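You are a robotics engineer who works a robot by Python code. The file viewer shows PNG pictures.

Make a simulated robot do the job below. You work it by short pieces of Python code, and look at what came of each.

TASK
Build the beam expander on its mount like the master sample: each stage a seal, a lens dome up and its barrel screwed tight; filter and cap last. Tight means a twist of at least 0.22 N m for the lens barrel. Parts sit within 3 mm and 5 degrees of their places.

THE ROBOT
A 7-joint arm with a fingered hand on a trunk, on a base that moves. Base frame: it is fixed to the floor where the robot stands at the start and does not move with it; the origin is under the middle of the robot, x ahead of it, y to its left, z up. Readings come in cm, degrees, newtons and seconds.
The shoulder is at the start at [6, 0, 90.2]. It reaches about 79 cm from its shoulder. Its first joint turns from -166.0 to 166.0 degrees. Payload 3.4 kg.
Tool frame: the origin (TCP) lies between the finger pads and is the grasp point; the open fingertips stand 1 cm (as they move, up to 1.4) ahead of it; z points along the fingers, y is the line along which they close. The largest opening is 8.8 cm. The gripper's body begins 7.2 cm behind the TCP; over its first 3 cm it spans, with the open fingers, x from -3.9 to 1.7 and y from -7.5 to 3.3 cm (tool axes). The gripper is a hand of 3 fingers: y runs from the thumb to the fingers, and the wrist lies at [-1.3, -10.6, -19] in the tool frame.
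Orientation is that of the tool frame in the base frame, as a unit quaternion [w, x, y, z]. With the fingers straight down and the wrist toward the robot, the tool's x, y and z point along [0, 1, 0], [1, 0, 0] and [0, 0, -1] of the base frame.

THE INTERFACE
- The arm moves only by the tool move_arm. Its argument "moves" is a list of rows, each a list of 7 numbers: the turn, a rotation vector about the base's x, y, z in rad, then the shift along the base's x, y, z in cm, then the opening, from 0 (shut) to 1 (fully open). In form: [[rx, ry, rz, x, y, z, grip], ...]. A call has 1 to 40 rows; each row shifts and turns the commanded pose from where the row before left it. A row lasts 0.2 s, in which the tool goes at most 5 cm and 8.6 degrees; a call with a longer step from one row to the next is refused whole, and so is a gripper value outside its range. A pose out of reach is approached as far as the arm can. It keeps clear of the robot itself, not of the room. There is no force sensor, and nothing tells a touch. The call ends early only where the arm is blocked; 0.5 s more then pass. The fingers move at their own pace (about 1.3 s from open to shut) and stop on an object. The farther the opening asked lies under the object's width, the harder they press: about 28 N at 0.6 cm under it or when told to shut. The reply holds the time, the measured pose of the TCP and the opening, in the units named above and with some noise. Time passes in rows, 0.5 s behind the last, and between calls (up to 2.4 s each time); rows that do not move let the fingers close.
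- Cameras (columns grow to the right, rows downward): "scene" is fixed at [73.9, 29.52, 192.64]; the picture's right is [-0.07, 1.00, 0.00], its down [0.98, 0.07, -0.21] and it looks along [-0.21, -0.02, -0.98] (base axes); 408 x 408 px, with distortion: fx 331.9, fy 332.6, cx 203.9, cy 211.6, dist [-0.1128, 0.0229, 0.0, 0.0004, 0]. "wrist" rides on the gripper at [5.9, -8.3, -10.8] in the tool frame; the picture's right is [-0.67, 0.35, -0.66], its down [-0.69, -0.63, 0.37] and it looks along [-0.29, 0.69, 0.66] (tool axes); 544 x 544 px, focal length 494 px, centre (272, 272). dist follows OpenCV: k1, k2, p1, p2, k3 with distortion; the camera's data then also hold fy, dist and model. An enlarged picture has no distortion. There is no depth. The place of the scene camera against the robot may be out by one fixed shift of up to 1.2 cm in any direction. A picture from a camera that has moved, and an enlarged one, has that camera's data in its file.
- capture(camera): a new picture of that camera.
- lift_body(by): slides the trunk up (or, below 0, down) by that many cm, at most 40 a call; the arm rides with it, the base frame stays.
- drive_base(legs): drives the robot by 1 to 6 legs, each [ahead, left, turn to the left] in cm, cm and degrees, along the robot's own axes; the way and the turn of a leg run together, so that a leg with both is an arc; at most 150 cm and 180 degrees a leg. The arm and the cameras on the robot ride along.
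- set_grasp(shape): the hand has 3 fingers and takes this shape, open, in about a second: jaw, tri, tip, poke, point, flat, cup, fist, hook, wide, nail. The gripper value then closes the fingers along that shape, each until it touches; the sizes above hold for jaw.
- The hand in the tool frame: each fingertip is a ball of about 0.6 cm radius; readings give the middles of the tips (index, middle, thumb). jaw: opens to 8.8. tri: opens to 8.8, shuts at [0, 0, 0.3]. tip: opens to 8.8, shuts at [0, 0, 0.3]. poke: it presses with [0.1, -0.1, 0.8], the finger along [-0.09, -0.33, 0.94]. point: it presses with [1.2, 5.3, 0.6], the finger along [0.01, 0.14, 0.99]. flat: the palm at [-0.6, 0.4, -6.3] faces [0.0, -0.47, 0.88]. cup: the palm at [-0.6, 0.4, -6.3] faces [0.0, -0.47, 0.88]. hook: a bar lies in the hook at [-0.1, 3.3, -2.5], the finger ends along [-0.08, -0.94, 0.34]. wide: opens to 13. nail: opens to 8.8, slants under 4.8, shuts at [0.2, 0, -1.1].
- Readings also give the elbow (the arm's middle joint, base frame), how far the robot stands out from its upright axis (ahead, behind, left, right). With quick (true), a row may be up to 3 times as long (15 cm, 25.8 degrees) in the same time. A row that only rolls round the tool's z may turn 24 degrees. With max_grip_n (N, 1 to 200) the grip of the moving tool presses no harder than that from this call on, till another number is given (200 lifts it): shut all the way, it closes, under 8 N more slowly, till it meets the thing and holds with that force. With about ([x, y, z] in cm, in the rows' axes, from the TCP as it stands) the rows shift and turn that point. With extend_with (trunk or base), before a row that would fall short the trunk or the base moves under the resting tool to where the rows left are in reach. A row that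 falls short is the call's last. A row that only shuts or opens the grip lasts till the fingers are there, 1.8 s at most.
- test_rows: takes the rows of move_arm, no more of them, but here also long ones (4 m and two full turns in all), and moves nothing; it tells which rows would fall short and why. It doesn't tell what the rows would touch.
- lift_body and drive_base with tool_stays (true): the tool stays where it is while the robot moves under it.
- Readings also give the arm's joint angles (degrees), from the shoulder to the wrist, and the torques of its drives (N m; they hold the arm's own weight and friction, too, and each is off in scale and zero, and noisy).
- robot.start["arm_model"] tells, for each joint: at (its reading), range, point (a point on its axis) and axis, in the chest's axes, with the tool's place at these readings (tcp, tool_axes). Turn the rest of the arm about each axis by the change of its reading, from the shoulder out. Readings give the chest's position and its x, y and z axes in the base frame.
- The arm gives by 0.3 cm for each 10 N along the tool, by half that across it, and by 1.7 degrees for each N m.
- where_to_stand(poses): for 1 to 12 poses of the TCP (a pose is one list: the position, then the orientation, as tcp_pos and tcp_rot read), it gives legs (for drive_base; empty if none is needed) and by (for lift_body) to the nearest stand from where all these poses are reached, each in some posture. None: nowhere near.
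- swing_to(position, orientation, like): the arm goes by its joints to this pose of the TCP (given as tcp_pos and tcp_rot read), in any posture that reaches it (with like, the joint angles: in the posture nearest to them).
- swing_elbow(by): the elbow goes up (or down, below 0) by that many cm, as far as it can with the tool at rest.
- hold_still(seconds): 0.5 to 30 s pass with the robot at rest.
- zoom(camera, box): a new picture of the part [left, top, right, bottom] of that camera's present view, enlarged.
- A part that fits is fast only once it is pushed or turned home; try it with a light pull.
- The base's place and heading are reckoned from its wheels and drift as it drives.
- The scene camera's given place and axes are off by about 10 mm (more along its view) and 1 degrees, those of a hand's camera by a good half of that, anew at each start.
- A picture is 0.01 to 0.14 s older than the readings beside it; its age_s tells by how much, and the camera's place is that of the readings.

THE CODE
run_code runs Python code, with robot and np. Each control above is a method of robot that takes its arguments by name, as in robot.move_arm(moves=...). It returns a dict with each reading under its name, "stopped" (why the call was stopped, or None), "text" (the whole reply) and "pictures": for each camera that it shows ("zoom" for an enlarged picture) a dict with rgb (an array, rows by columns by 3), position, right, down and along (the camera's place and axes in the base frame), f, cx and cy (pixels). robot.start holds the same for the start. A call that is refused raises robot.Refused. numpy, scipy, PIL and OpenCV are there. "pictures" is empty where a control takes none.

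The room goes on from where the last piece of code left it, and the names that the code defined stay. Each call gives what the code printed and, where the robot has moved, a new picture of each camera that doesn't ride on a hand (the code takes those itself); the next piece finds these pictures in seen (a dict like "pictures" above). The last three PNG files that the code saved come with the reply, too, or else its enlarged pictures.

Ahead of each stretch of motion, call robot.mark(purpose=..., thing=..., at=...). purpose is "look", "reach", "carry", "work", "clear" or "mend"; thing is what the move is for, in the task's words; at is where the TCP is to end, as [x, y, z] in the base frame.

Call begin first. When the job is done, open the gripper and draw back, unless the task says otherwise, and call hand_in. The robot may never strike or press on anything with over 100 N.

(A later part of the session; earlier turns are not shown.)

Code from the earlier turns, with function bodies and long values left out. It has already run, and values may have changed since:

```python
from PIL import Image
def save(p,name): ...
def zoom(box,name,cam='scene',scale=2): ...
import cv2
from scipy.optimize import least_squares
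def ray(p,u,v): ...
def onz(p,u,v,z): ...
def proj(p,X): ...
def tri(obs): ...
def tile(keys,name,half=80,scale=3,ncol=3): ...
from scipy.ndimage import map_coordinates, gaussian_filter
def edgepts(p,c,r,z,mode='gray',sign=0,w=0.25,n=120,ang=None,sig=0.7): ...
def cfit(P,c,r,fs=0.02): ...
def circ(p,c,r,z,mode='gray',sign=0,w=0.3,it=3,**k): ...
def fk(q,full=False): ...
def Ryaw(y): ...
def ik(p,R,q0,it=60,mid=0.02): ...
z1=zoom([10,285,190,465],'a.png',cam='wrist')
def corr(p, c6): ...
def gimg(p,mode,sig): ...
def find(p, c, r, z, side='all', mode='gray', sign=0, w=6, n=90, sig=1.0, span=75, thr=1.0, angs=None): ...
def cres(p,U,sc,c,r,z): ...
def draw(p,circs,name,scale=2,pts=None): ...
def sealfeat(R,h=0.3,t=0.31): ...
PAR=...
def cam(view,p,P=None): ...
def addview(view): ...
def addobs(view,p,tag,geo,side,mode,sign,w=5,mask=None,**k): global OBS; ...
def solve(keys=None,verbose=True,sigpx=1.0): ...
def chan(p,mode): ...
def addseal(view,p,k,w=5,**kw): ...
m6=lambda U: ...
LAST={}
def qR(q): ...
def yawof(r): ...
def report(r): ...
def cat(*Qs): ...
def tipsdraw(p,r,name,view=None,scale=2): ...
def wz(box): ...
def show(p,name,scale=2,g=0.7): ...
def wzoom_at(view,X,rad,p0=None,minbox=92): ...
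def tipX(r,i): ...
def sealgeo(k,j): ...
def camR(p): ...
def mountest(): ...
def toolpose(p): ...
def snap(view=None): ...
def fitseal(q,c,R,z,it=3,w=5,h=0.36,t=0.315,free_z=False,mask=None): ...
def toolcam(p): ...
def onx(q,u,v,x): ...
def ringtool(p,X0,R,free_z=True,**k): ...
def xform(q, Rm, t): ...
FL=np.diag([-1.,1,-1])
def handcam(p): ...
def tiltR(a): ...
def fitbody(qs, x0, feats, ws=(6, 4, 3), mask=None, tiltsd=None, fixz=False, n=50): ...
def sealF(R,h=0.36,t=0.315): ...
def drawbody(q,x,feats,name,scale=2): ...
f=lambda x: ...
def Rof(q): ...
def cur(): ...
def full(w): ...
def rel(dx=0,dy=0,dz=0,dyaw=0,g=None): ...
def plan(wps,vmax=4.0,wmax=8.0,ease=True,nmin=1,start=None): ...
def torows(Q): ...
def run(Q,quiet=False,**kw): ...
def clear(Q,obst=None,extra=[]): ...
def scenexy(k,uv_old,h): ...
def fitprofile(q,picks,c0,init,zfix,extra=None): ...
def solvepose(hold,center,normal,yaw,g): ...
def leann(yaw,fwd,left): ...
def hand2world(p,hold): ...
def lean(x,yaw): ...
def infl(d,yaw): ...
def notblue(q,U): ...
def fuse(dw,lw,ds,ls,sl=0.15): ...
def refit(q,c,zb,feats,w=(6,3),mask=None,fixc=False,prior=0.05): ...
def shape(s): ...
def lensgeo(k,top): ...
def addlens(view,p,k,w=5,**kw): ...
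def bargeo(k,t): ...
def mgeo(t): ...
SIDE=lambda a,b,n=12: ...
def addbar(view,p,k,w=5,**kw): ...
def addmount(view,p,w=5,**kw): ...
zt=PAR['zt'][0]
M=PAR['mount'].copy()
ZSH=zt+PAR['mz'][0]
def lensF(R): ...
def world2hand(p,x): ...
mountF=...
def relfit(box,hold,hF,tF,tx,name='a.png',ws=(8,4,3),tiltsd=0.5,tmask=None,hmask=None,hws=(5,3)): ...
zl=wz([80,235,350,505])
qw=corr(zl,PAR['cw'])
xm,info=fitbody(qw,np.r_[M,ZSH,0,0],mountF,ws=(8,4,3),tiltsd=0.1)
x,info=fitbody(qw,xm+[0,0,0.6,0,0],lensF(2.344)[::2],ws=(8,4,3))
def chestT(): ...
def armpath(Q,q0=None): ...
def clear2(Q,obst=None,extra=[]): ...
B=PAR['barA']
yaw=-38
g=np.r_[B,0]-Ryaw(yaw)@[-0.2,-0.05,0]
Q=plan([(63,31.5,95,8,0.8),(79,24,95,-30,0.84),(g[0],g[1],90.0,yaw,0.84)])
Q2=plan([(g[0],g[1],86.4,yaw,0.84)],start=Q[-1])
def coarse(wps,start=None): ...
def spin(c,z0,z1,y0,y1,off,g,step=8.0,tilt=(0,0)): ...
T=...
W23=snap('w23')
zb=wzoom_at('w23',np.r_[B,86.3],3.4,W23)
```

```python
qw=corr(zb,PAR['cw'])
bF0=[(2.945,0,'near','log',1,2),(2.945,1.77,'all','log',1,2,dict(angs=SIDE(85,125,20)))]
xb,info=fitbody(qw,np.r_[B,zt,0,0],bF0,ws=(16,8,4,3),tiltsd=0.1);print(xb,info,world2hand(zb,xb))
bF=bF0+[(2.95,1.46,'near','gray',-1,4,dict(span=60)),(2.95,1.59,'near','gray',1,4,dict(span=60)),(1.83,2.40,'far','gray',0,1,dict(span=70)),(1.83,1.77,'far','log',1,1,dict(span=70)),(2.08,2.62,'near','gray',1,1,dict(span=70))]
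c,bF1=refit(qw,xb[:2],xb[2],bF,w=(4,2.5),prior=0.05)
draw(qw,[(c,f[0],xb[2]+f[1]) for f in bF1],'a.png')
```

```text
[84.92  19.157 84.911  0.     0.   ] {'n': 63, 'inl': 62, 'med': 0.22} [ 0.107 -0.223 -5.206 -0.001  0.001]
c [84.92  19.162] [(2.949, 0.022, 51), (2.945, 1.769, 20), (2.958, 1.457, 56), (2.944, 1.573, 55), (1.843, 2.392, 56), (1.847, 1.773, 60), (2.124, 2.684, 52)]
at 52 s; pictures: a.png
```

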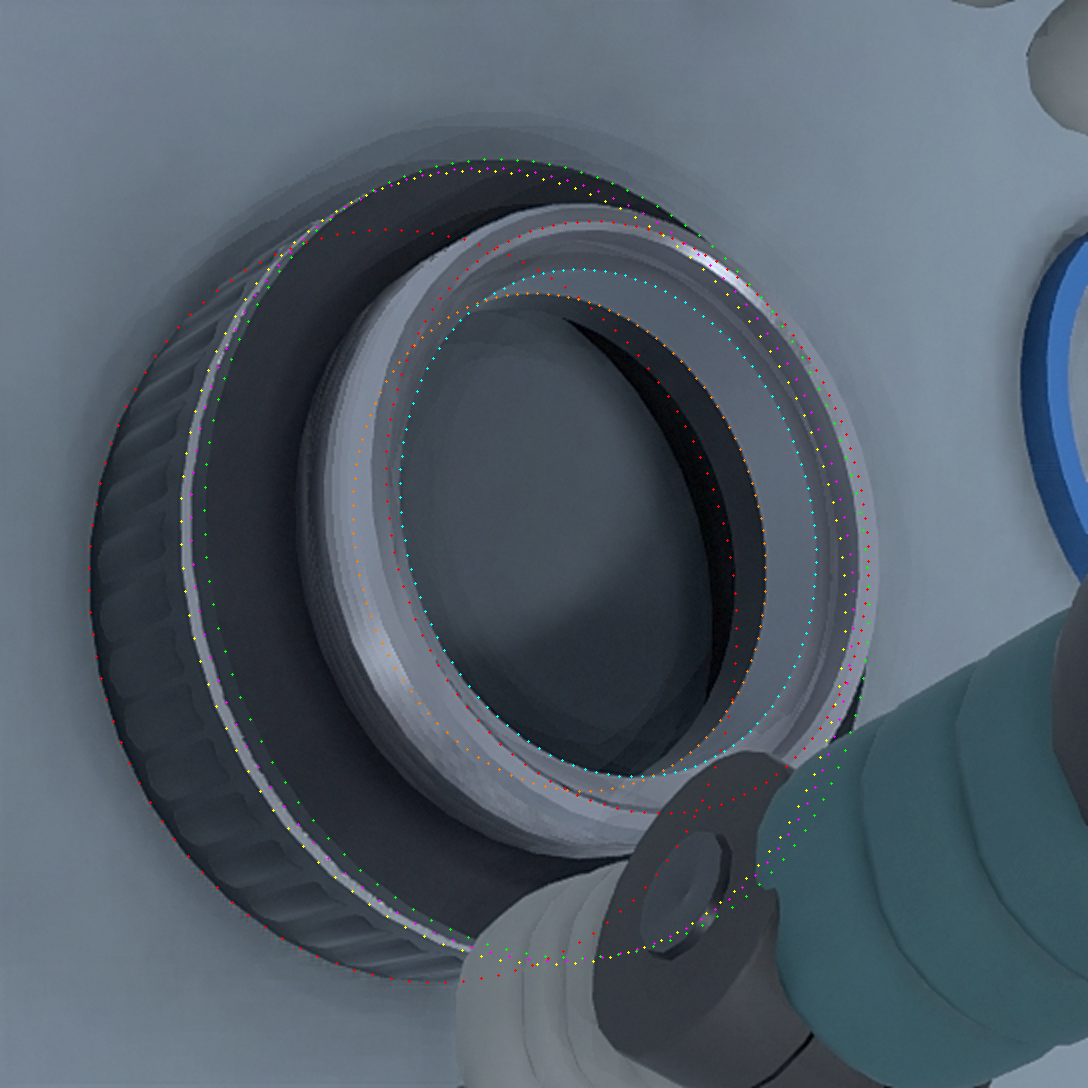

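```python
def barF(i):
    d=0.3*i
    return [(2.948-d,0.015,'near','log',1,2),(2.945-d,1.77,'all','log',1,2,dict(angs=SIDE(85,125,20))),(2.956-d,1.457,'near','gray',-1,4,dict(span=65)),(2.946-d,1.574,'near','gray',1,4,dict(span=65)),(1.845-d,2.393,'far','gray',0,1,dict(span=70)),(1.845-d,1.772,'far','log',1,1,dict(span=70))]
def goto_hand(h,target,g=None,**k):
    d=Rof(cur())@FL@(np.array(h[:3])-np.array(target));return rel(*d,g=g)
h=world2hand(zb,xb);qg=goto_hand(h,[0.2,-0.05,-1.33]);qa=qg.copy();qa[2]+=2.0;qc=qg.copy();qc[4]=0
r=run(cat(plan([qa,qg],vmax=1.6),np.array([qg,qg,qc])),max_grip_n=15)
snap();zb=wz([150,225,390,465])
H0,info=fitbody(handcam(zb),[0.2,-0.05,-1.33,0,0],barF(0),ws=(12,6,3,2.5));print(H0[:3],np.degrees(H0[3:]),info)
robot.mark(purpose='carry',thing='largest barrel',at=[float(M[0]),float(M[1]),89.9])
r=run(plan([rel(dz=3)],vmax=1.5))
snap();zb=wz([150,225,390,465])
HOLD,info=fitbody(handcam(zb),H0,barF(0),ws=(12,6,3,2.5));print(HOLD[:3],np.degrees(HOLD[3:]),info);drawbody(handcam(zb),HOLD,barF(0),'a.png')
```

```text
t 55.0 stop None tcp [85.12, 19.41, 86.26] err [ 0.13 -0.07  0.14] yaw -37.9 (-38.0) tilt [0. 0.] w 5.21 tips [[0.52, 3.09, 0.34], [-0.93, 3.18, 0.34], [0.01, -3.22, 0.36]]
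   q [163.4, -79.3, 106.6, 56.2, 57.3, 47.8, 24.2] tau [0.59, 13.95, -5.44, -1.58, -0.2, -0.28, 0.0] chest [16.54, 19.31, 104.24]
tool by camera [85.14  19.303 86.188] cmd err [ 0.147 -0.175  0.065] yaw -37.78 tilt [-0.01  -0.044]
[ 0.331  0.031 -1.235] [0.073 0.009] {'n': 177, 'inl': 175, 'med': 0.23}
t 56.5 stop None tcp [85.11, 19.52, 89.17] err [0.12 0.04 0.05] yaw -37.9 (-38.0) tilt [0. 0.] w 5.11 tips [[0.52, 3.02, 0.31], [-0.93, 3.18, 0.34], [0.01, -3.22, 0.36]]
   q [163.4, -76.7, 105.2, 55.7, 56.3, 50.6, 23.8] tau [0.2, 14.07, -5.41, -1.7, -0.19, -0.37, 0.03] chest [16.55, 19.31, 104.24]
tool by camera [84.982 19.377 89.106] cmd err [-0.011 -0.102 -0.018] yaw -37.92 tilt [-0.005 -0.068]
[ 0.331  0.026 -1.254] [-0.117  0.421] {'n': 189, 'inl': 186, 'med': 0.25}
at 56 s; pictures: scene, a.png
```

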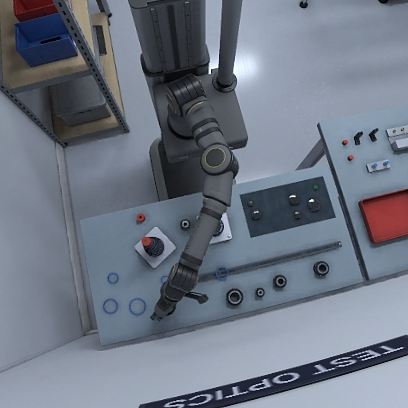

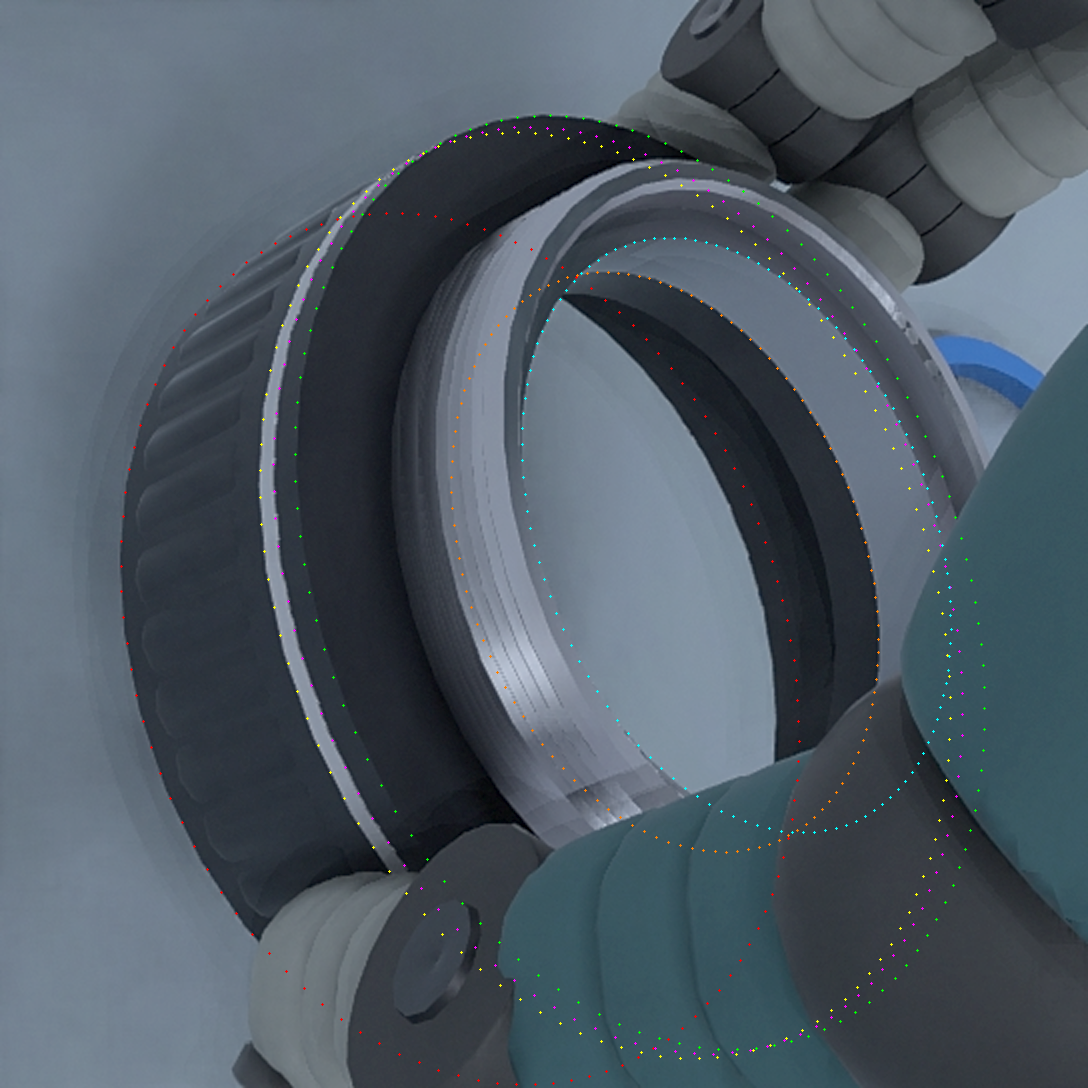

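```python
Y0=170
qh=solvepose(HOLD*[1,1,1,0,0],np.r_[M,ZSH+2.5],np.array([0,0,1.]),Y0,0);print(qh)
Q=plan([(80,23,93.5,-25,0),(64,31.5,95,25,0),(59.5,32.5,94.5,90,0),(qh[0],qh[1],93.2,150,0),qh],wmax=8.4)
print(len(Q),clear2(Q,extra=[([-0.3,0,0],3.2)]));print(robot.test_rows(moves=torows(Q))['text'])
for a in armpath(Q)[::4]: print(a[0].round(0),a[2][3].round(0))
```

```text
[ 59.028  31.957  91.735 170.      0.      0.      0.   ]
28 ('hand', (6.0, 24, [5.9, -8.3, -10.8]), 'forearm', (7.9, 0), 'ikerr', np.float64(0.72), array([ 160.,  -45.,  143.,   78.,   32.,  103., -172.]))
every row is in reach
fingertips at the last pose, as now bent (base frame): [[55.9, 31.9, 91.5], [56.0, 33.4, 91.5], [62.2, 31.4, 91.5]]
[164. -76. 106.  55.  56.  51.  24.] [ 46.  32. 109.]
[137. -52. 105.  96.  65.  39. -21.] [ 36.  38. 120.]
[115. -29.  97. 120.  73.  37. -65.] [ 28.  34. 127.]
[123. -27. 100. 120.  75.  57. -99.] [ 29.  32. 127.]
[ 136.  -37.  106.  110.   74.   83. -123.] [ 33.  34. 124.]
[ 146.  -46.  114.   95.   66.  100. -145.] [ 37.  34. 122.]
[ 151.  -50.  122.   82.   52.  108. -167.] [ 39.  34. 120.]
at 56 s; pictures: scene
```

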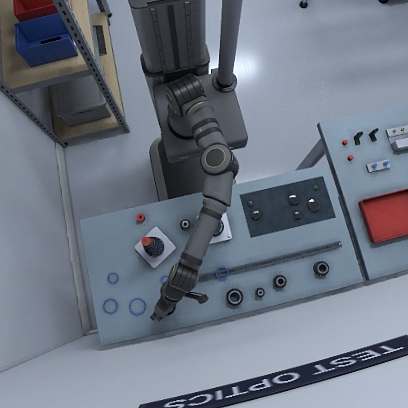

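```python
Y0=150
qh=solvepose(HOLD*[1,1,1,0,0],np.r_[M,ZSH+2.4],np.array([0,0,1.]),Y0,0)
Q=plan([(80,23,93.5,-25,0),(64,31.5,95,25,0),(59.5,32.5,94.5,85,0),(qh[0],qh[1],93.0,135,0),qh],wmax=8.4)
print(len(Q),clear2(Q,extra=[([-0.3,0,0],3.2)]));print(robot.test_rows(moves=torows(Q))['text'])
r=run(Q)
W24=snap('w24');show(W24,'b.png')
d,x,xm,zl=relfit([70,225,370,525],HOLD,barF(0),mountF[:2]+[(2.95,0.0,'near','nblue',-1,4),(2.637,0.37,'near','blue',1,4)],np.r_[M,ZSH],ws=(16,8,4,3))
sz=zoom([180,192,248,260],'c.png')
```

```text
25 ('hand', (5.9, 24, [5.9, -8.3, -10.8]), 'forearm', (7.8, 19), 'ikerr', np.float64(0.0), array([ 151.,  -51.,  123.,   83.,   52.,  106., -168.]))
every row is in reach
fingertips at the last pose, as now bent (base frame): [[55.9, 33.0, 91.3], [56.6, 34.4, 91.3], [61.7, 30.4, 91.3]]
t 61.7 stop None tcp [58.91, 31.96, 91.77] err [-0.01 -0.03  0.14] yaw 150.2 (150.0) tilt [ 0.06 -0.1 ] w 5.05 tips [[0.52, 3.02, 0.31], [-0.93, 3.18, 0.34], [0.01, -3.22, 0.36]]
   q [153.3, -48.5, 127.0, 83.4, 49.0, 104.1, -166.1] tau [0.63, 10.67, -3.43, -3.3, -0.05, 0.72, -0.04] chest [16.58, 19.32, 104.13]
tool by camera [58.794 31.875 91.68 ] cmd err [-0.123 -0.113  0.045] yaw 150.26 tilt [ 0.114 -0.116]
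target [58.797 32.267 87.931] {'n': 130, 'inl': 106, 'med': 0.52} | held [ 0.339  0.037 -1.236] [-0.14  0.47] {'n': 193, 'inl': 186, 'med': 0.24}
rel [ 0.119 -0.066  2.497] lean [ 0.317 -0.509] los [-0.263  0.553 -0.79 ]
at 62 s; pictures: scene, b.png, a.png, c.png
```

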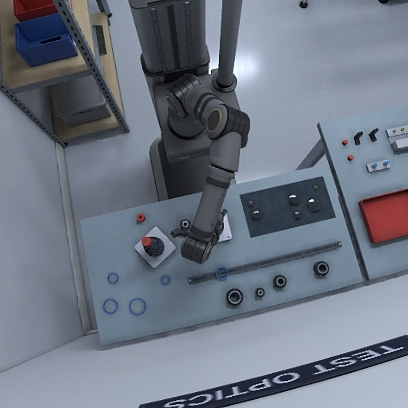

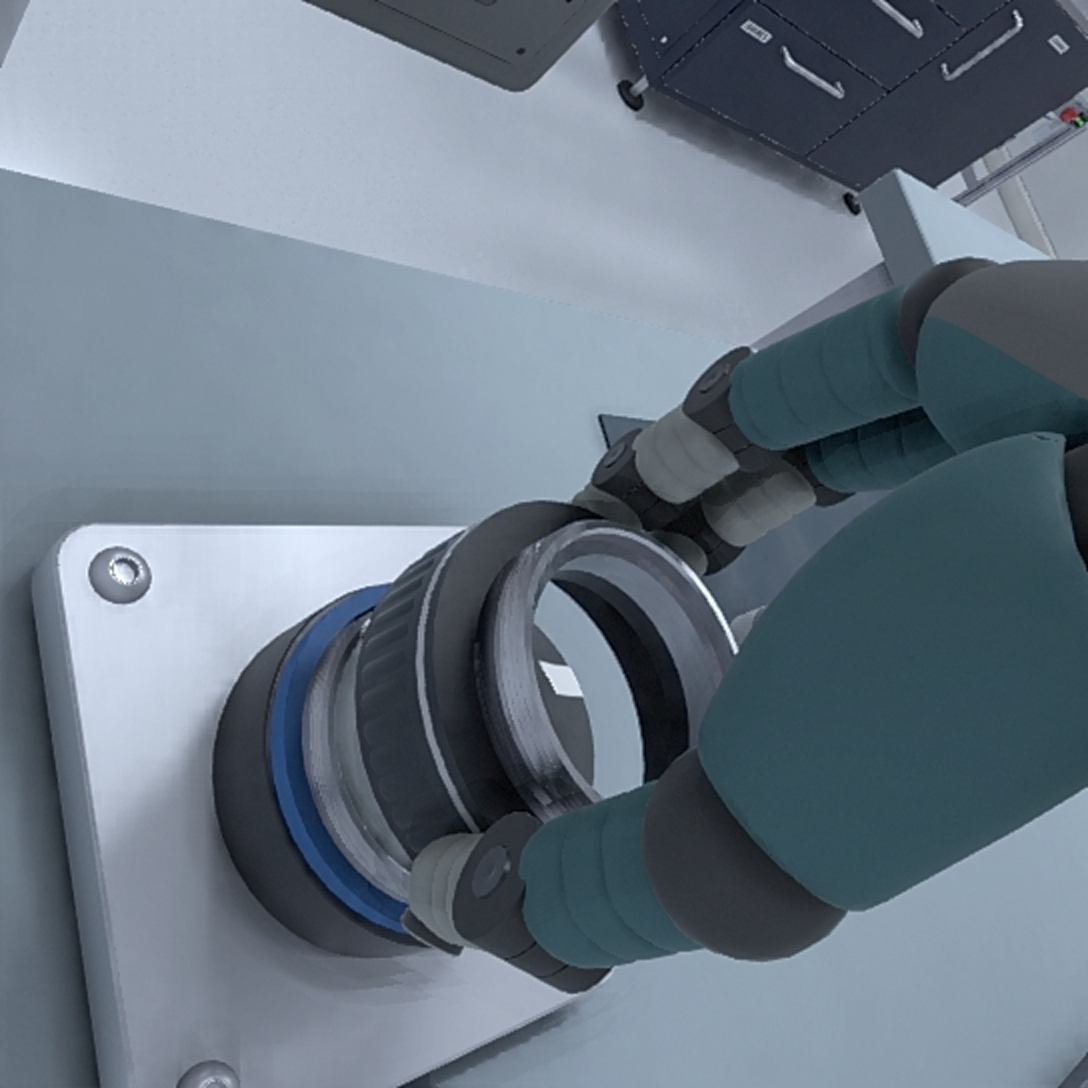

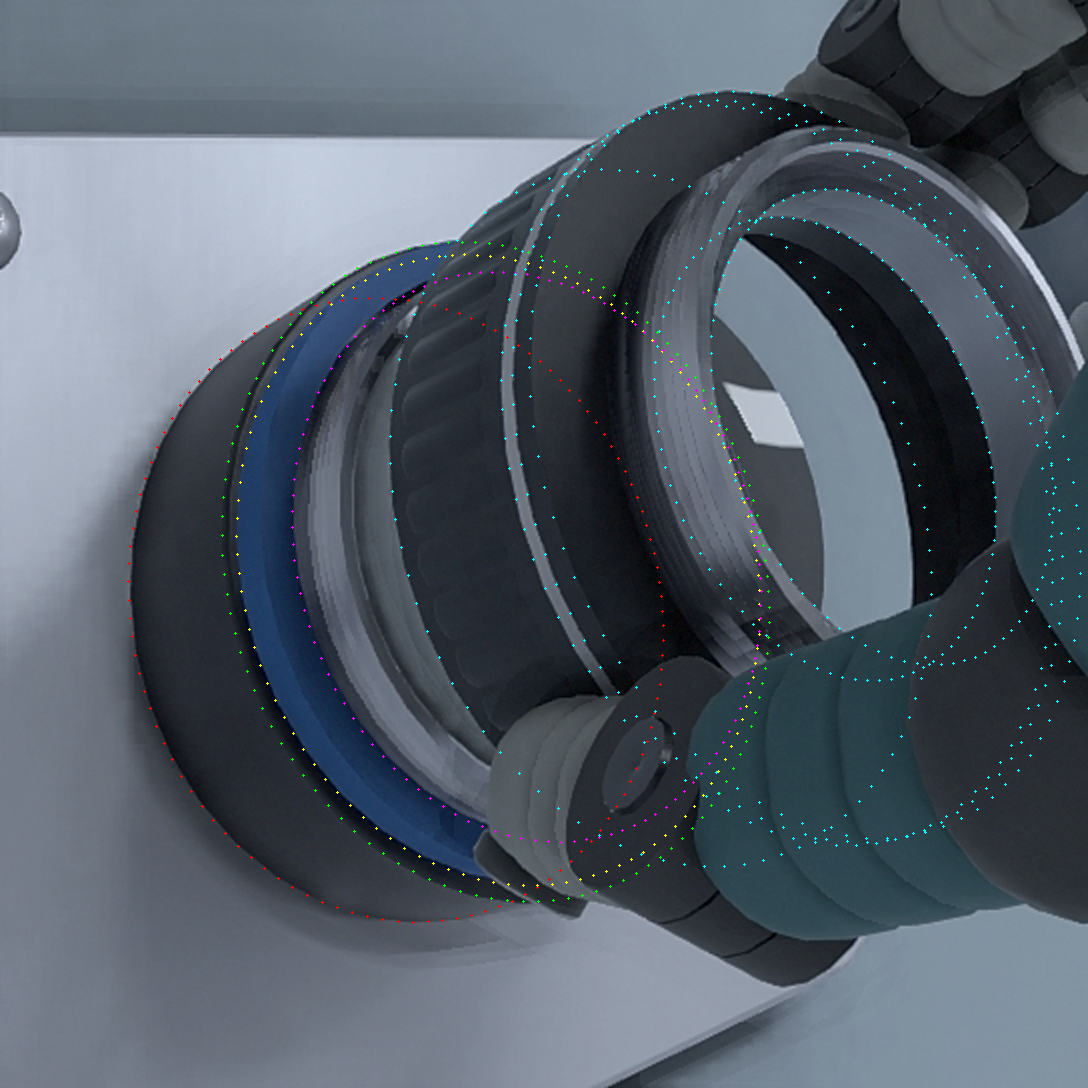

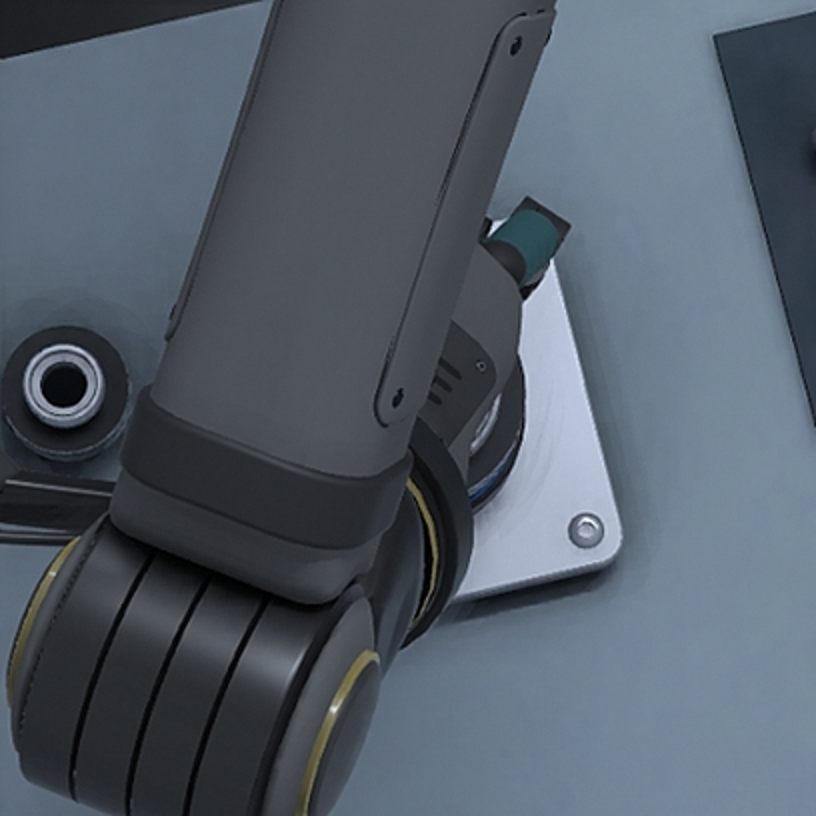

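```python
qw=corr(zl,PAR['cw'])
mF2=[(3.095,-1.765,'near','log',1,2,dict(span=85)),(3.082,0,'all','log',1,2,dict(angs=SIDE(80,105,15)))]
xr=hand2world(zl,x)
for fz in (None,87.95):
    xm,i1=fitbody(qw,np.r_[58.8,32.3,fz or 87.93,0,0],mF2,ws=(6,4,2.5),tiltsd=0.1,fixz=fz is not None);print(xm,i1,'rel',xr[:3]-xm[:3])
xm,i1=fitbody(qw,np.r_[58.8,32.3,87.93,0,0],mF2,ws=(6,4,2.5),tiltsd=0.1)
zz=wz([100,290,230,480]);draw(corr(zz,PAR['cw']),[(xm[:2],3.095,xm[2]-1.765),(xm[:2],3.082,xm[2]),(xm[:2],2.39,xm[2]+0.86),(xm[:2],2.56,xm[2]+0.76)],'a.png')
U,sc=find(xform(handcam(zl),tiltR(x[3:]),x[:3]),(0,0),2.65,0,'far','log',-1,12,span=35);Xb=onz(xform(handcam(zl),tiltR(x[3:]),x[:3]),U[:,0],U[:,1],0);print('inner r at bottom',np.median(np.hypot(Xb[:,0],Xb[:,1])))
```

```text
[58.805 32.27  87.967  0.     0.   ] {'n': 66, 'inl': 58, 'med': 0.24} rel [ 0.111 -0.069  2.461]
[58.801 32.276 87.95   0.    -0.   ] {'n': 66, 'inl': 58, 'med': 0.24} rel [ 0.115 -0.075  2.478]
inner r at bottom 2.7170585175621467
at 62 s; pictures: a.png
```

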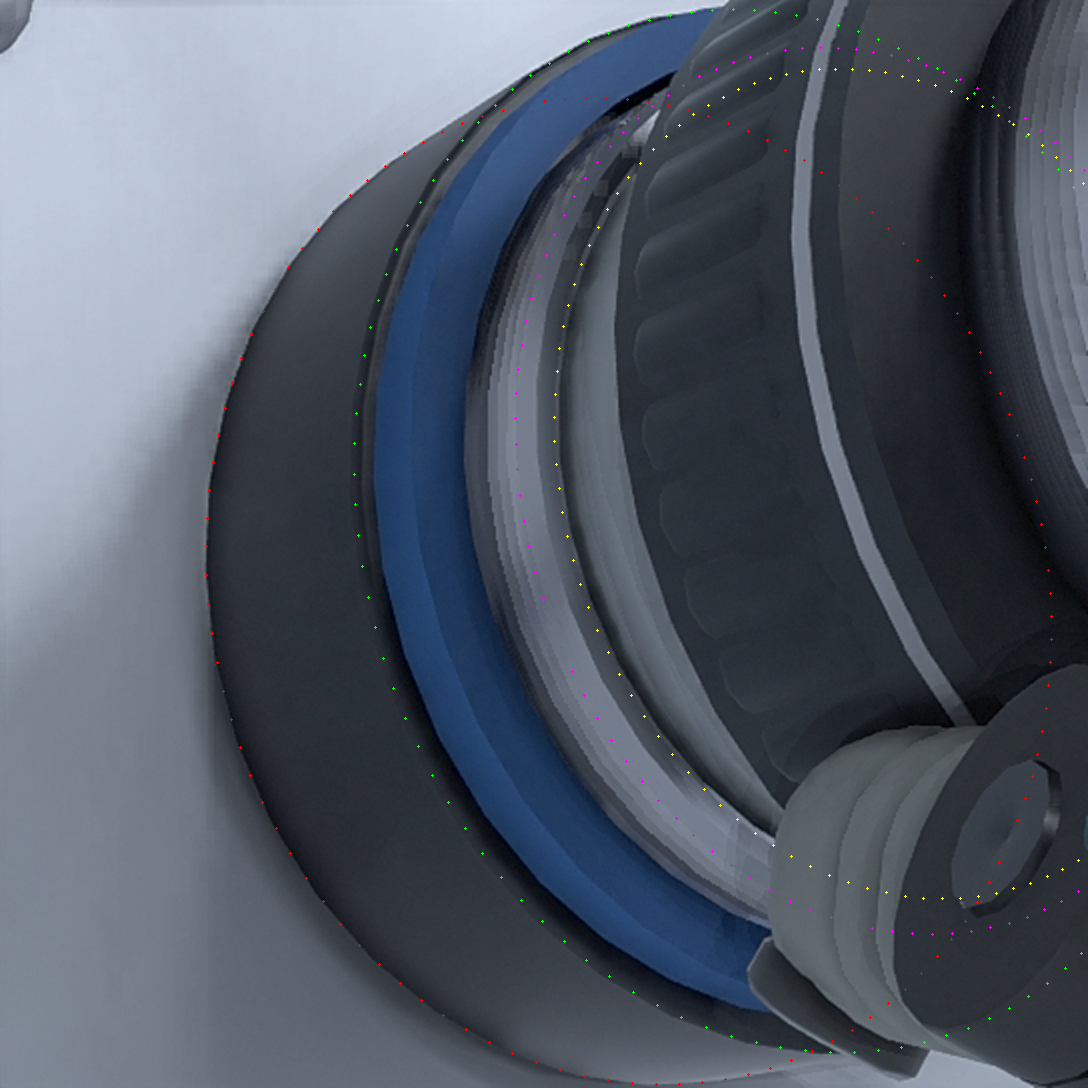

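```python
r=run(plan([rel(-0.115,0.07,-0.5),rel(-0.115,0.07,-1.87)],vmax=0.6))
snap();d,HOLD,xm,zl=relfit([110,225,400,515],x,barF(0),mF2,np.r_[58.8,32.27,87.95],ws=(12,6,3))
```

```text
t 63.0 stop None tcp [58.68, 32.09, 89.9] err [-0.12  0.03  0.14] yaw 150.0 (150.0) tilt [-0.1  -0.06] w 5.04 tips [[0.56, 3.06, 0.35], [-0.93, 3.18, 0.34], [-0.06, -3.36, 0.3]]
   q [153.2, -50.0, 127.7, 84.7, 50.0, 102.0, -167.0] tau [0.24, 9.17, -2.47, -2.44, 0.04, 0.49, 0.03] chest [16.57, 19.29, 104.14]
tool by camera [58.741 32.119 89.998] cmd err [-0.061  0.061  0.233] yaw 150.10 tilt [-0.028 -0.045]
target [58.929 32.413 88.019] {'n': 56, 'inl': 49, 'med': 0.23} | held [ 0.355 -0.008 -1.201] [ 0.216 -0.153] {'n': 163, 'inl': 155, 'med': 0.21}
rel [-0.02   0.026  0.767] lean [-0.198  0.104] los [-0.276  0.6   -0.751]
at 63 s; pictures: scene, a.png
```

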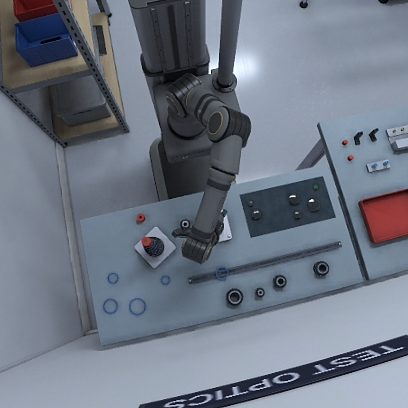

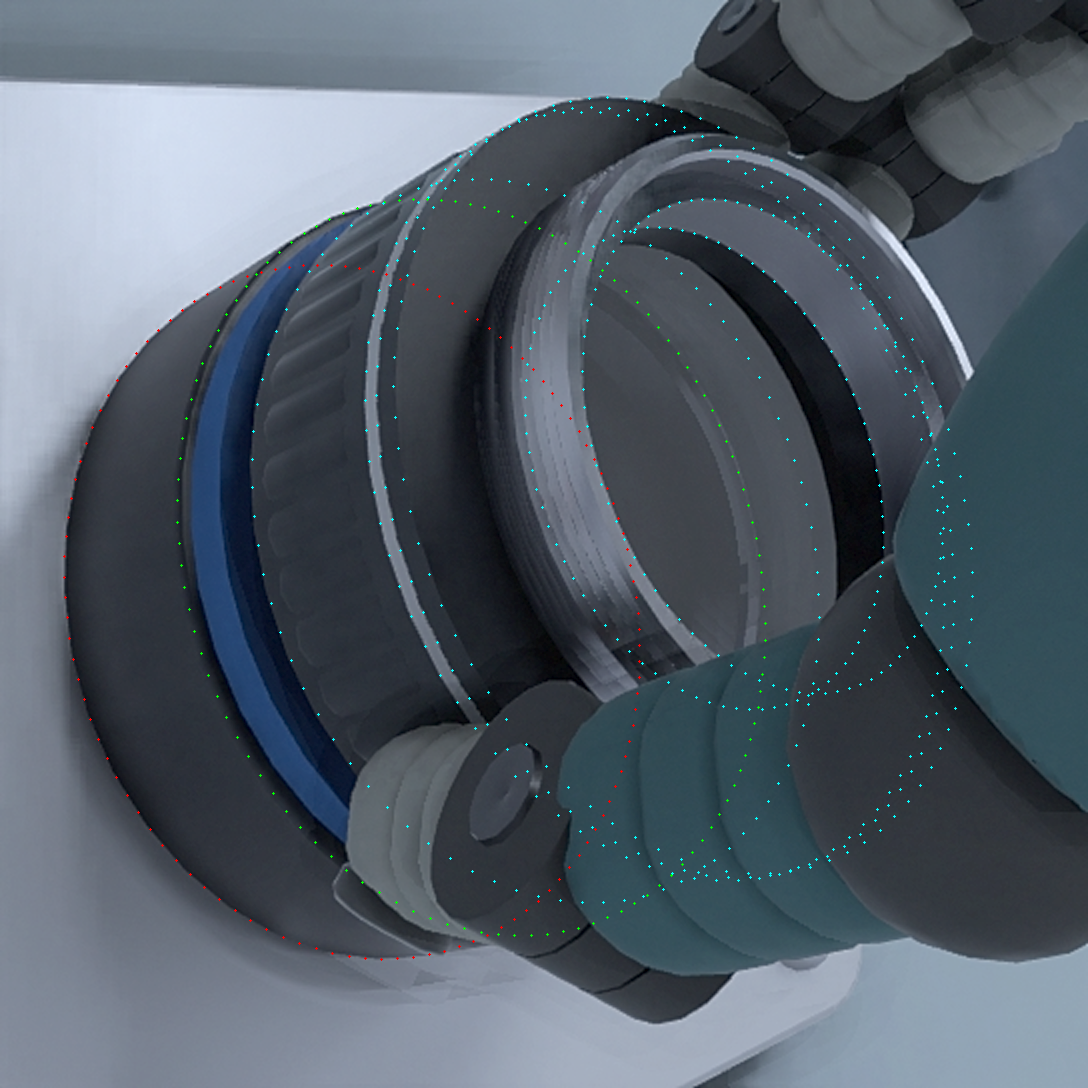

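```python
MC=np.array([58.965,32.38])
def wrench(r,base=None):
    # outside torque about z and force, by least squares from the joint torques, against a gravity fit
    return np.array(r['joint torques'])
def screw(y1,dz,off,step=8.0,**kw):
    q0=cur();c0=q0[:2]+(Rof(q0)@FL@np.r_[off[:2],0])[:2]
    Q=spin(MC,q0[2],q0[2]+dz,q0[3],y1,off,q0[4],step);n=len(Q)
    Q[:,:2]+=np.outer(np.clip(1-np.arange(n)/4,0,1),c0-MC)
    return run(Q,**kw)
robot.mark(purpose='work',thing='largest barrel',at=[float(M[0]),float(M[1]),89.5])
OFF=np.array([0.345,0.01])
r=screw(60,-0.05,OFF,step=11.5)
snap();d,HOLD,xm,zl=relfit([110,225,400,515],HOLD,barF(0),mF2,np.r_[58.95,32.35,88.0],ws=(12,6,3))
```

```text
t 65.2 stop None tcp [58.66, 32.51, 89.85] err [-0.   -0.03  0.14] yaw 60.2 (60.0) tilt [0.42 0.24] w 5.03 tips [[0.47, 3.06, 0.43], [-0.93, 3.18, 0.34], [-0.06, -3.36, 0.3]]
   q [126.1, -34.2, 103.8, 125.8, 85.7, 62.7, -115.3] tau [0.02, 5.08, -2.48, -1.3, -0.35, -0.02, 0.05] chest [16.53, 19.31, 104.14]
tool by camera [58.698 32.472 89.846] cmd err [ 0.036 -0.072  0.131] yaw 60.29 tilt [0.296 0.194]
target [59.032 32.278 87.948] {'n': 60, 'inl': 53, 'med': 0.23} | held [ 0.399  0.02  -1.18 ] [-0.18   0.118] {'n': 167, 'inl': 160, 'med': 0.28}
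rel [0.047 0.032 0.707] lean [-0.112  0.044] los [ 0.607  0.28  -0.744]
at 65 s; pictures: scene, a.png
```

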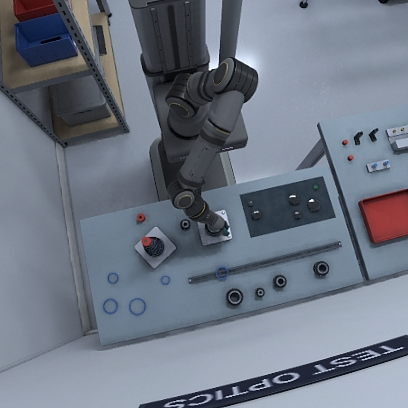

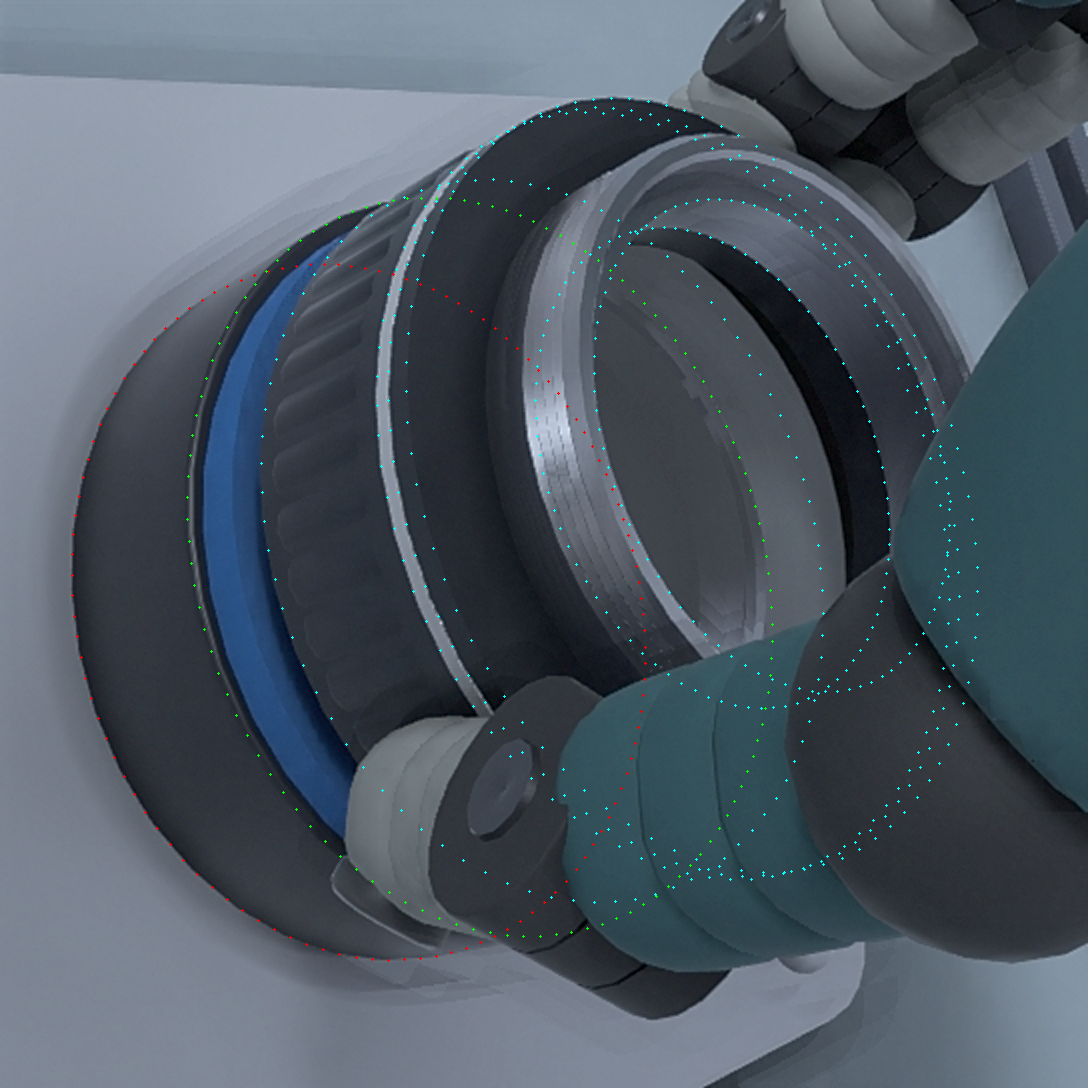

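```python
def knurl(z,hold,i,name=None,angs=(-55,55)):
    # the ribs' brightness along the barrel's side, in the hand frame
    q=xform(handcam(z),tiltR(hold[3:]),hold[:3]);a0=np.arctan2(-8.4,-5.9)
    th=a0+np.radians(np.linspace(angs[0],angs[1],441));hh=np.linspace(1.7,-0.5,110);R=2.95-0.3*i
    X=np.stack([R*np.cos(th)[None]+0*hh[:,None],R*np.sin(th)[None]+0*hh[:,None],hh[:,None]+0*th[None]],-1);uv=proj(q,X)
    im=np.stack([map_coordinates(np.asarray(z['rgb'])[...,c].astype(float),[uv[...,1]-0.5,uv[...,0]-0.5],order=1) for c in range(3)],-1)
    return (255*np.clip(im/140,0,1)**0.8).astype(np.uint8)
KN=[knurl(zl,HOLD,0)]
def knshow(name='b.png'): Image.fromarray(cv2.resize(np.vstack(KN[-5:]),None,fx=2,fy=2)).save(name)
r=screw(-60,-0.03,OFF+[0.02,0],step=12)
snap();d,HOLD,xm,zl=relfit([110,225,400,515],HOLD,barF(0),mF2,np.r_[58.95,32.35,88.0],ws=(12,6,3));KN.append(knurl(zl,HOLD,0));knshow()
```

```text
t 67.8 stop None tcp [59.32, 32.56, 89.87] err [ 0.04 -0.01  0.19] yaw -59.9 (-60.0) tilt [ 0.36 -0.02] w 4.97 tips [[0.47, 3.06, 0.43], [-0.93, 3.34, 0.29], [-0.01, -3.16, 0.12]]
   q [98.3, -73.5, 89.8, 115.1, 45.4, 58.2, 54.3] tau [0.04, 7.7, -4.19, -0.91, -0.1, 0.87, -0.07] chest [16.54, 19.33, 104.18]
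tool by camera [59.183 32.379 89.809] cmd err [-0.093 -0.192  0.125] yaw -59.82 tilt [ 0.364 -0.055]
target [58.904 32.115 87.895] {'n': 58, 'inl': 53, 'med': 0.22} | held [ 0.376  0.078 -1.175] [-0.106 -0.43 ] {'n': 157, 'inl': 147, 'med': 0.22}
rel [-0.001 -0.022  0.724] lean [-0.103  0.144] los [-0.054 -0.664 -0.746]
at 68 s; pictures: scene, a.png, b.png
```

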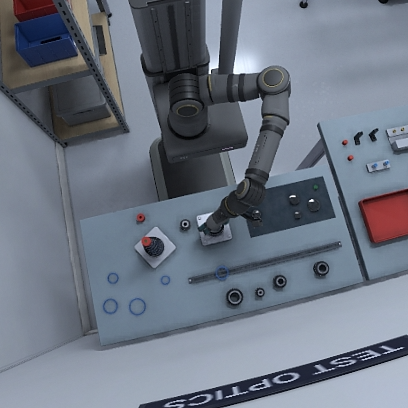

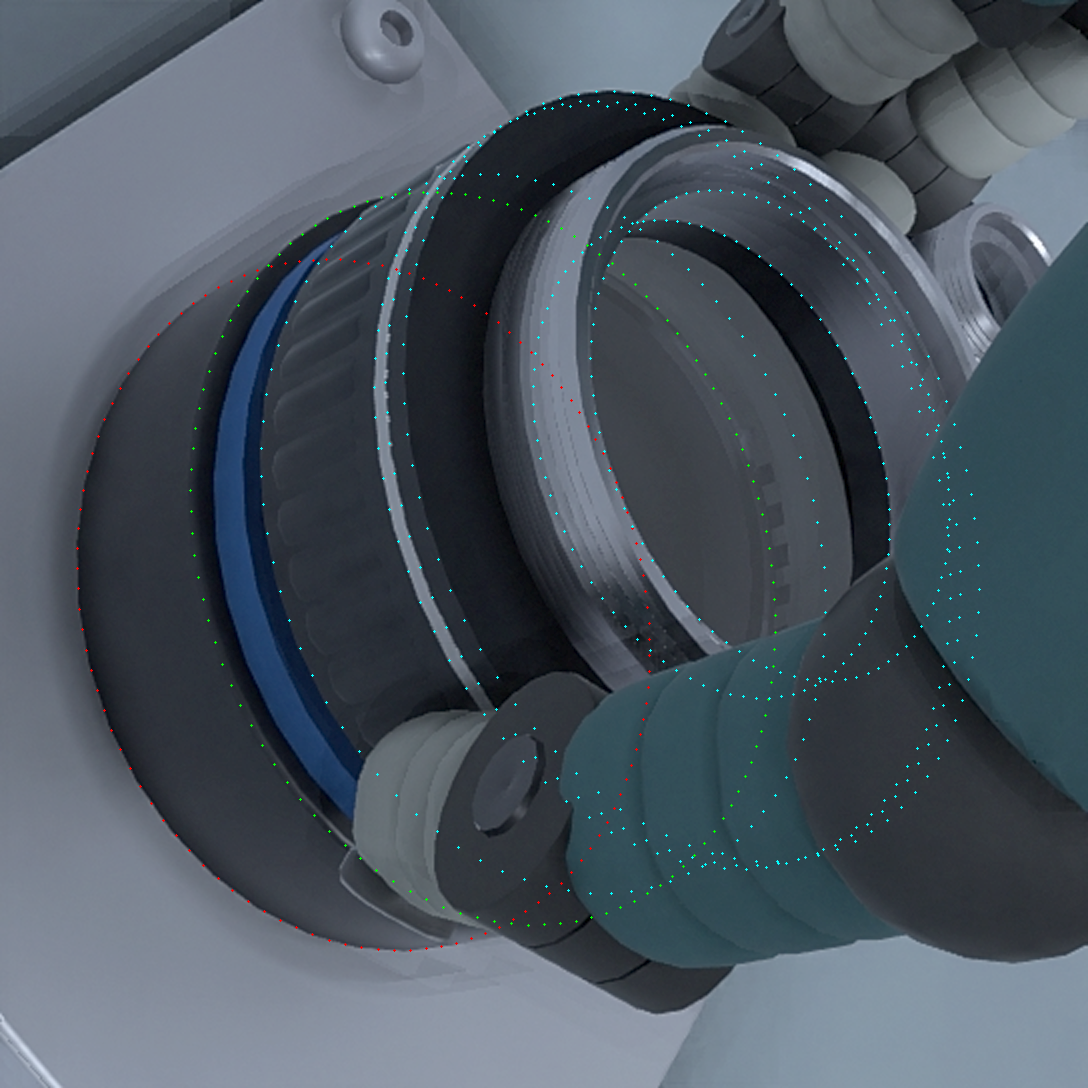

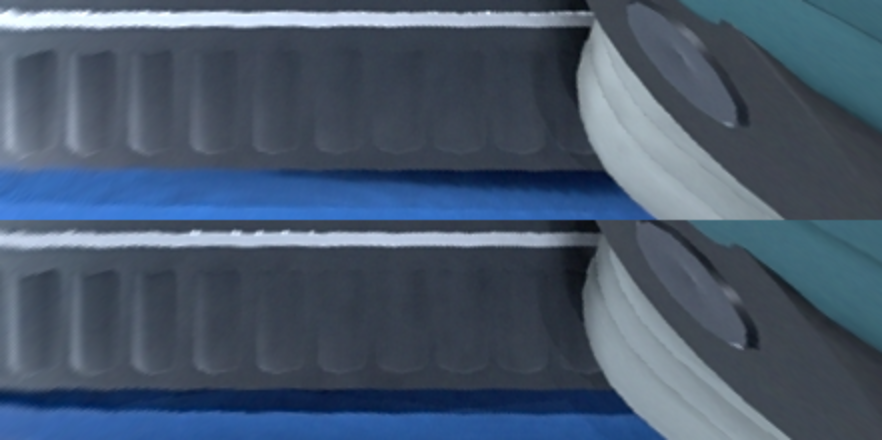

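```python
q=cam('w1',z1);c=PAR['scap'][:2]
out=[]
for i in range(6):
    best=None
    for h0 in np.arange(2.6+2.12*i,3.9+2.2*i,0.04):
        th=np.arctan2(q['position'][1]-c[1],q['position'][0]-c[0])+np.radians(np.linspace(-60,60,40));R=2.95-0.3*i
        uv=proj(q,np.stack([c[0]+R*np.cos(th),c[1]+R*np.sin(th),np.full(40,zt+h0+1.515)],1))
        v=map_coordinates(gimg(z1,'gray',0.8),[uv[:,1]-0.5,uv[:,0]-0.5],order=1).mean()
        if best is None or v>best[0]:best=(v,h0)
    x,info=fitbody(q,np.r_[c,zt+best[1],0,0],barF(i)[2:4],ws=(3,2),tiltsd=0.05)
    U,sc=find(q,c,2.956-0.3*i,zt+best[1]+1.457,'near','gray',-1,3);s=least_squares(lambda h:cres(q,U,sc,c,2.956-0.3*i,zt+h[0]+1.457),[best[1]],loss='cauchy')
    out.append(s.x[0]);print(i,best,s.x,x[:3]-[0,0,zt])
print(np.diff(out),PAR['scap'][2]-zt)
draw(q,[(c,2.95-0.3*i,zt+out[i]) for i in range(6)]+[(c,3.09,zt+1.19),(c,3.08,zt+2.955)],'a.png')
```

```text
0 (np.float64(116.37132093266041), np.float64(3.3600000000000008)) [3.318] [66.75  13.511  3.854]
1 (np.float64(119.56886441781862), np.float64(5.560000000000001)) [5.529] [66.761 13.51   5.996]
2 (np.float64(120.7138784160722), np.float64(7.760000000000001)) [7.739] [66.768 13.508  8.152]
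3 (np.float64(123.46591539806695), np.float64(9.95999999999998)) [9.947] [66.845 13.502 10.168]
4 (np.float64(124.34321946739472), np.float64(12.159999999999977)) [12.154] [66.824 13.502 12.394]
5 (np.float64(125.18373675520502), np.float64(14.359999999999976)) [14.361] [66.792 13.505 14.634]
[2.211 2.21  2.208 2.206 2.207] 18.056166713315292
at 68 s; pictures: a.png
```

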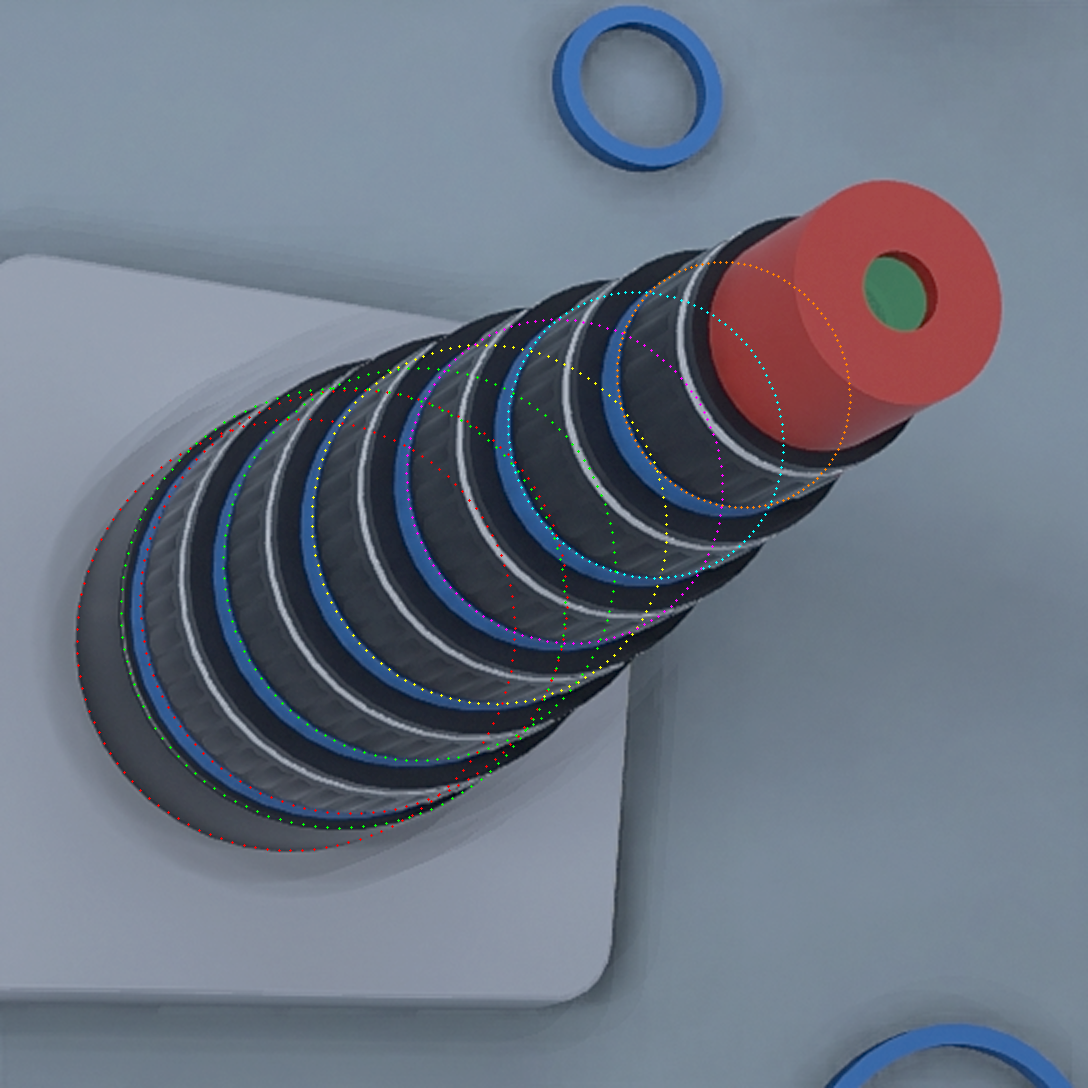

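```python
def axial(d,z,xm):
    l=xm[:3]-corr(z,PAR['cw'])['position'];l/=np.linalg.norm(l);t=-(d[:2]@l[:2])/(l[:2]@l[:2]);e=d+t*l
    print('on axis: height %.3f, side %.3f'%(e[2],np.linalg.norm(e[:2])));return e[2]
q0=cur();Q=spin(MC,q0[2],q0[2],-60,-200,OFF,0,10);print(robot.test_rows(moves=torows(Q))['text']);print(clear2(Q))
r=screw(-175,-0.03,OFF+[0.02,0.02],step=12)
snap();d,HOLD,xm,zl=relfit([110,225,400,515],HOLD,barF(0),mF2,np.r_[58.9,32.3,87.95],ws=(12,6,3));axial(d,zl,xm);KN.append(knurl(zl,HOLD,0));knshow()
```

```text
would fall short: row 14 (row 14: joint 6, 7 at its end (1 is at the shoulder); short by 0.2 cm and 5.0 degrees; another posture of the arm reaches the last pose; with extend_with the robot looks for a place from which the rows are in reach)
fingertips at the last pose, as now bent (base frame): [[55.8, 32.6, 89.3], [56.1, 34.0, 89.4], [61.9, 31.0, 89.5]]
('hand', (6.2, 14, [5.9, -8.3, -10.8]), 'forearm', (10.9, 14), 'ikerr', np.float64(2.62), array([143., -69., 104.,  81.,  65., 115., 172.]))
t 70.4 stop None tcp [58.98, 31.85, 89.76] err [-0.05 -0.17  0.11] yaw -174.7 (-175.0) tilt [ 0.01 -0.16] w 4.91 tips [[0.56, 3.02, 0.26], [-0.87, 3.12, 0.36], [0.0, -3.31, 0.22]]
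   q [142.2, -64.6, 111.4, 77.1, 47.1, 111.9, 159.8] tau [0.24, 10.67, -3.27, -1.52, 0.18, 0.63, 0.0] chest [16.57, 19.31, 104.09]
tool by camera [58.845 31.947 89.8  ] cmd err [-0.182 -0.072  0.145] yaw -174.92 tilt [ 0.153 -0.217]
target [58.835 32.327 87.967] {'n': 56, 'inl': 50, 'med': 0.23} | held [ 0.374 -0.023 -1.142] [ 0.117 -0.336] {'n': 156, 'inl': 143, 'med': 0.16}
rel [-0.026  0.007  0.677] lean [0.042 0.107] los [-0.572  0.335 -0.749]
on axis: height 0.706, side 0.007
at 70 s; pictures: scene, a.png, b.png
```

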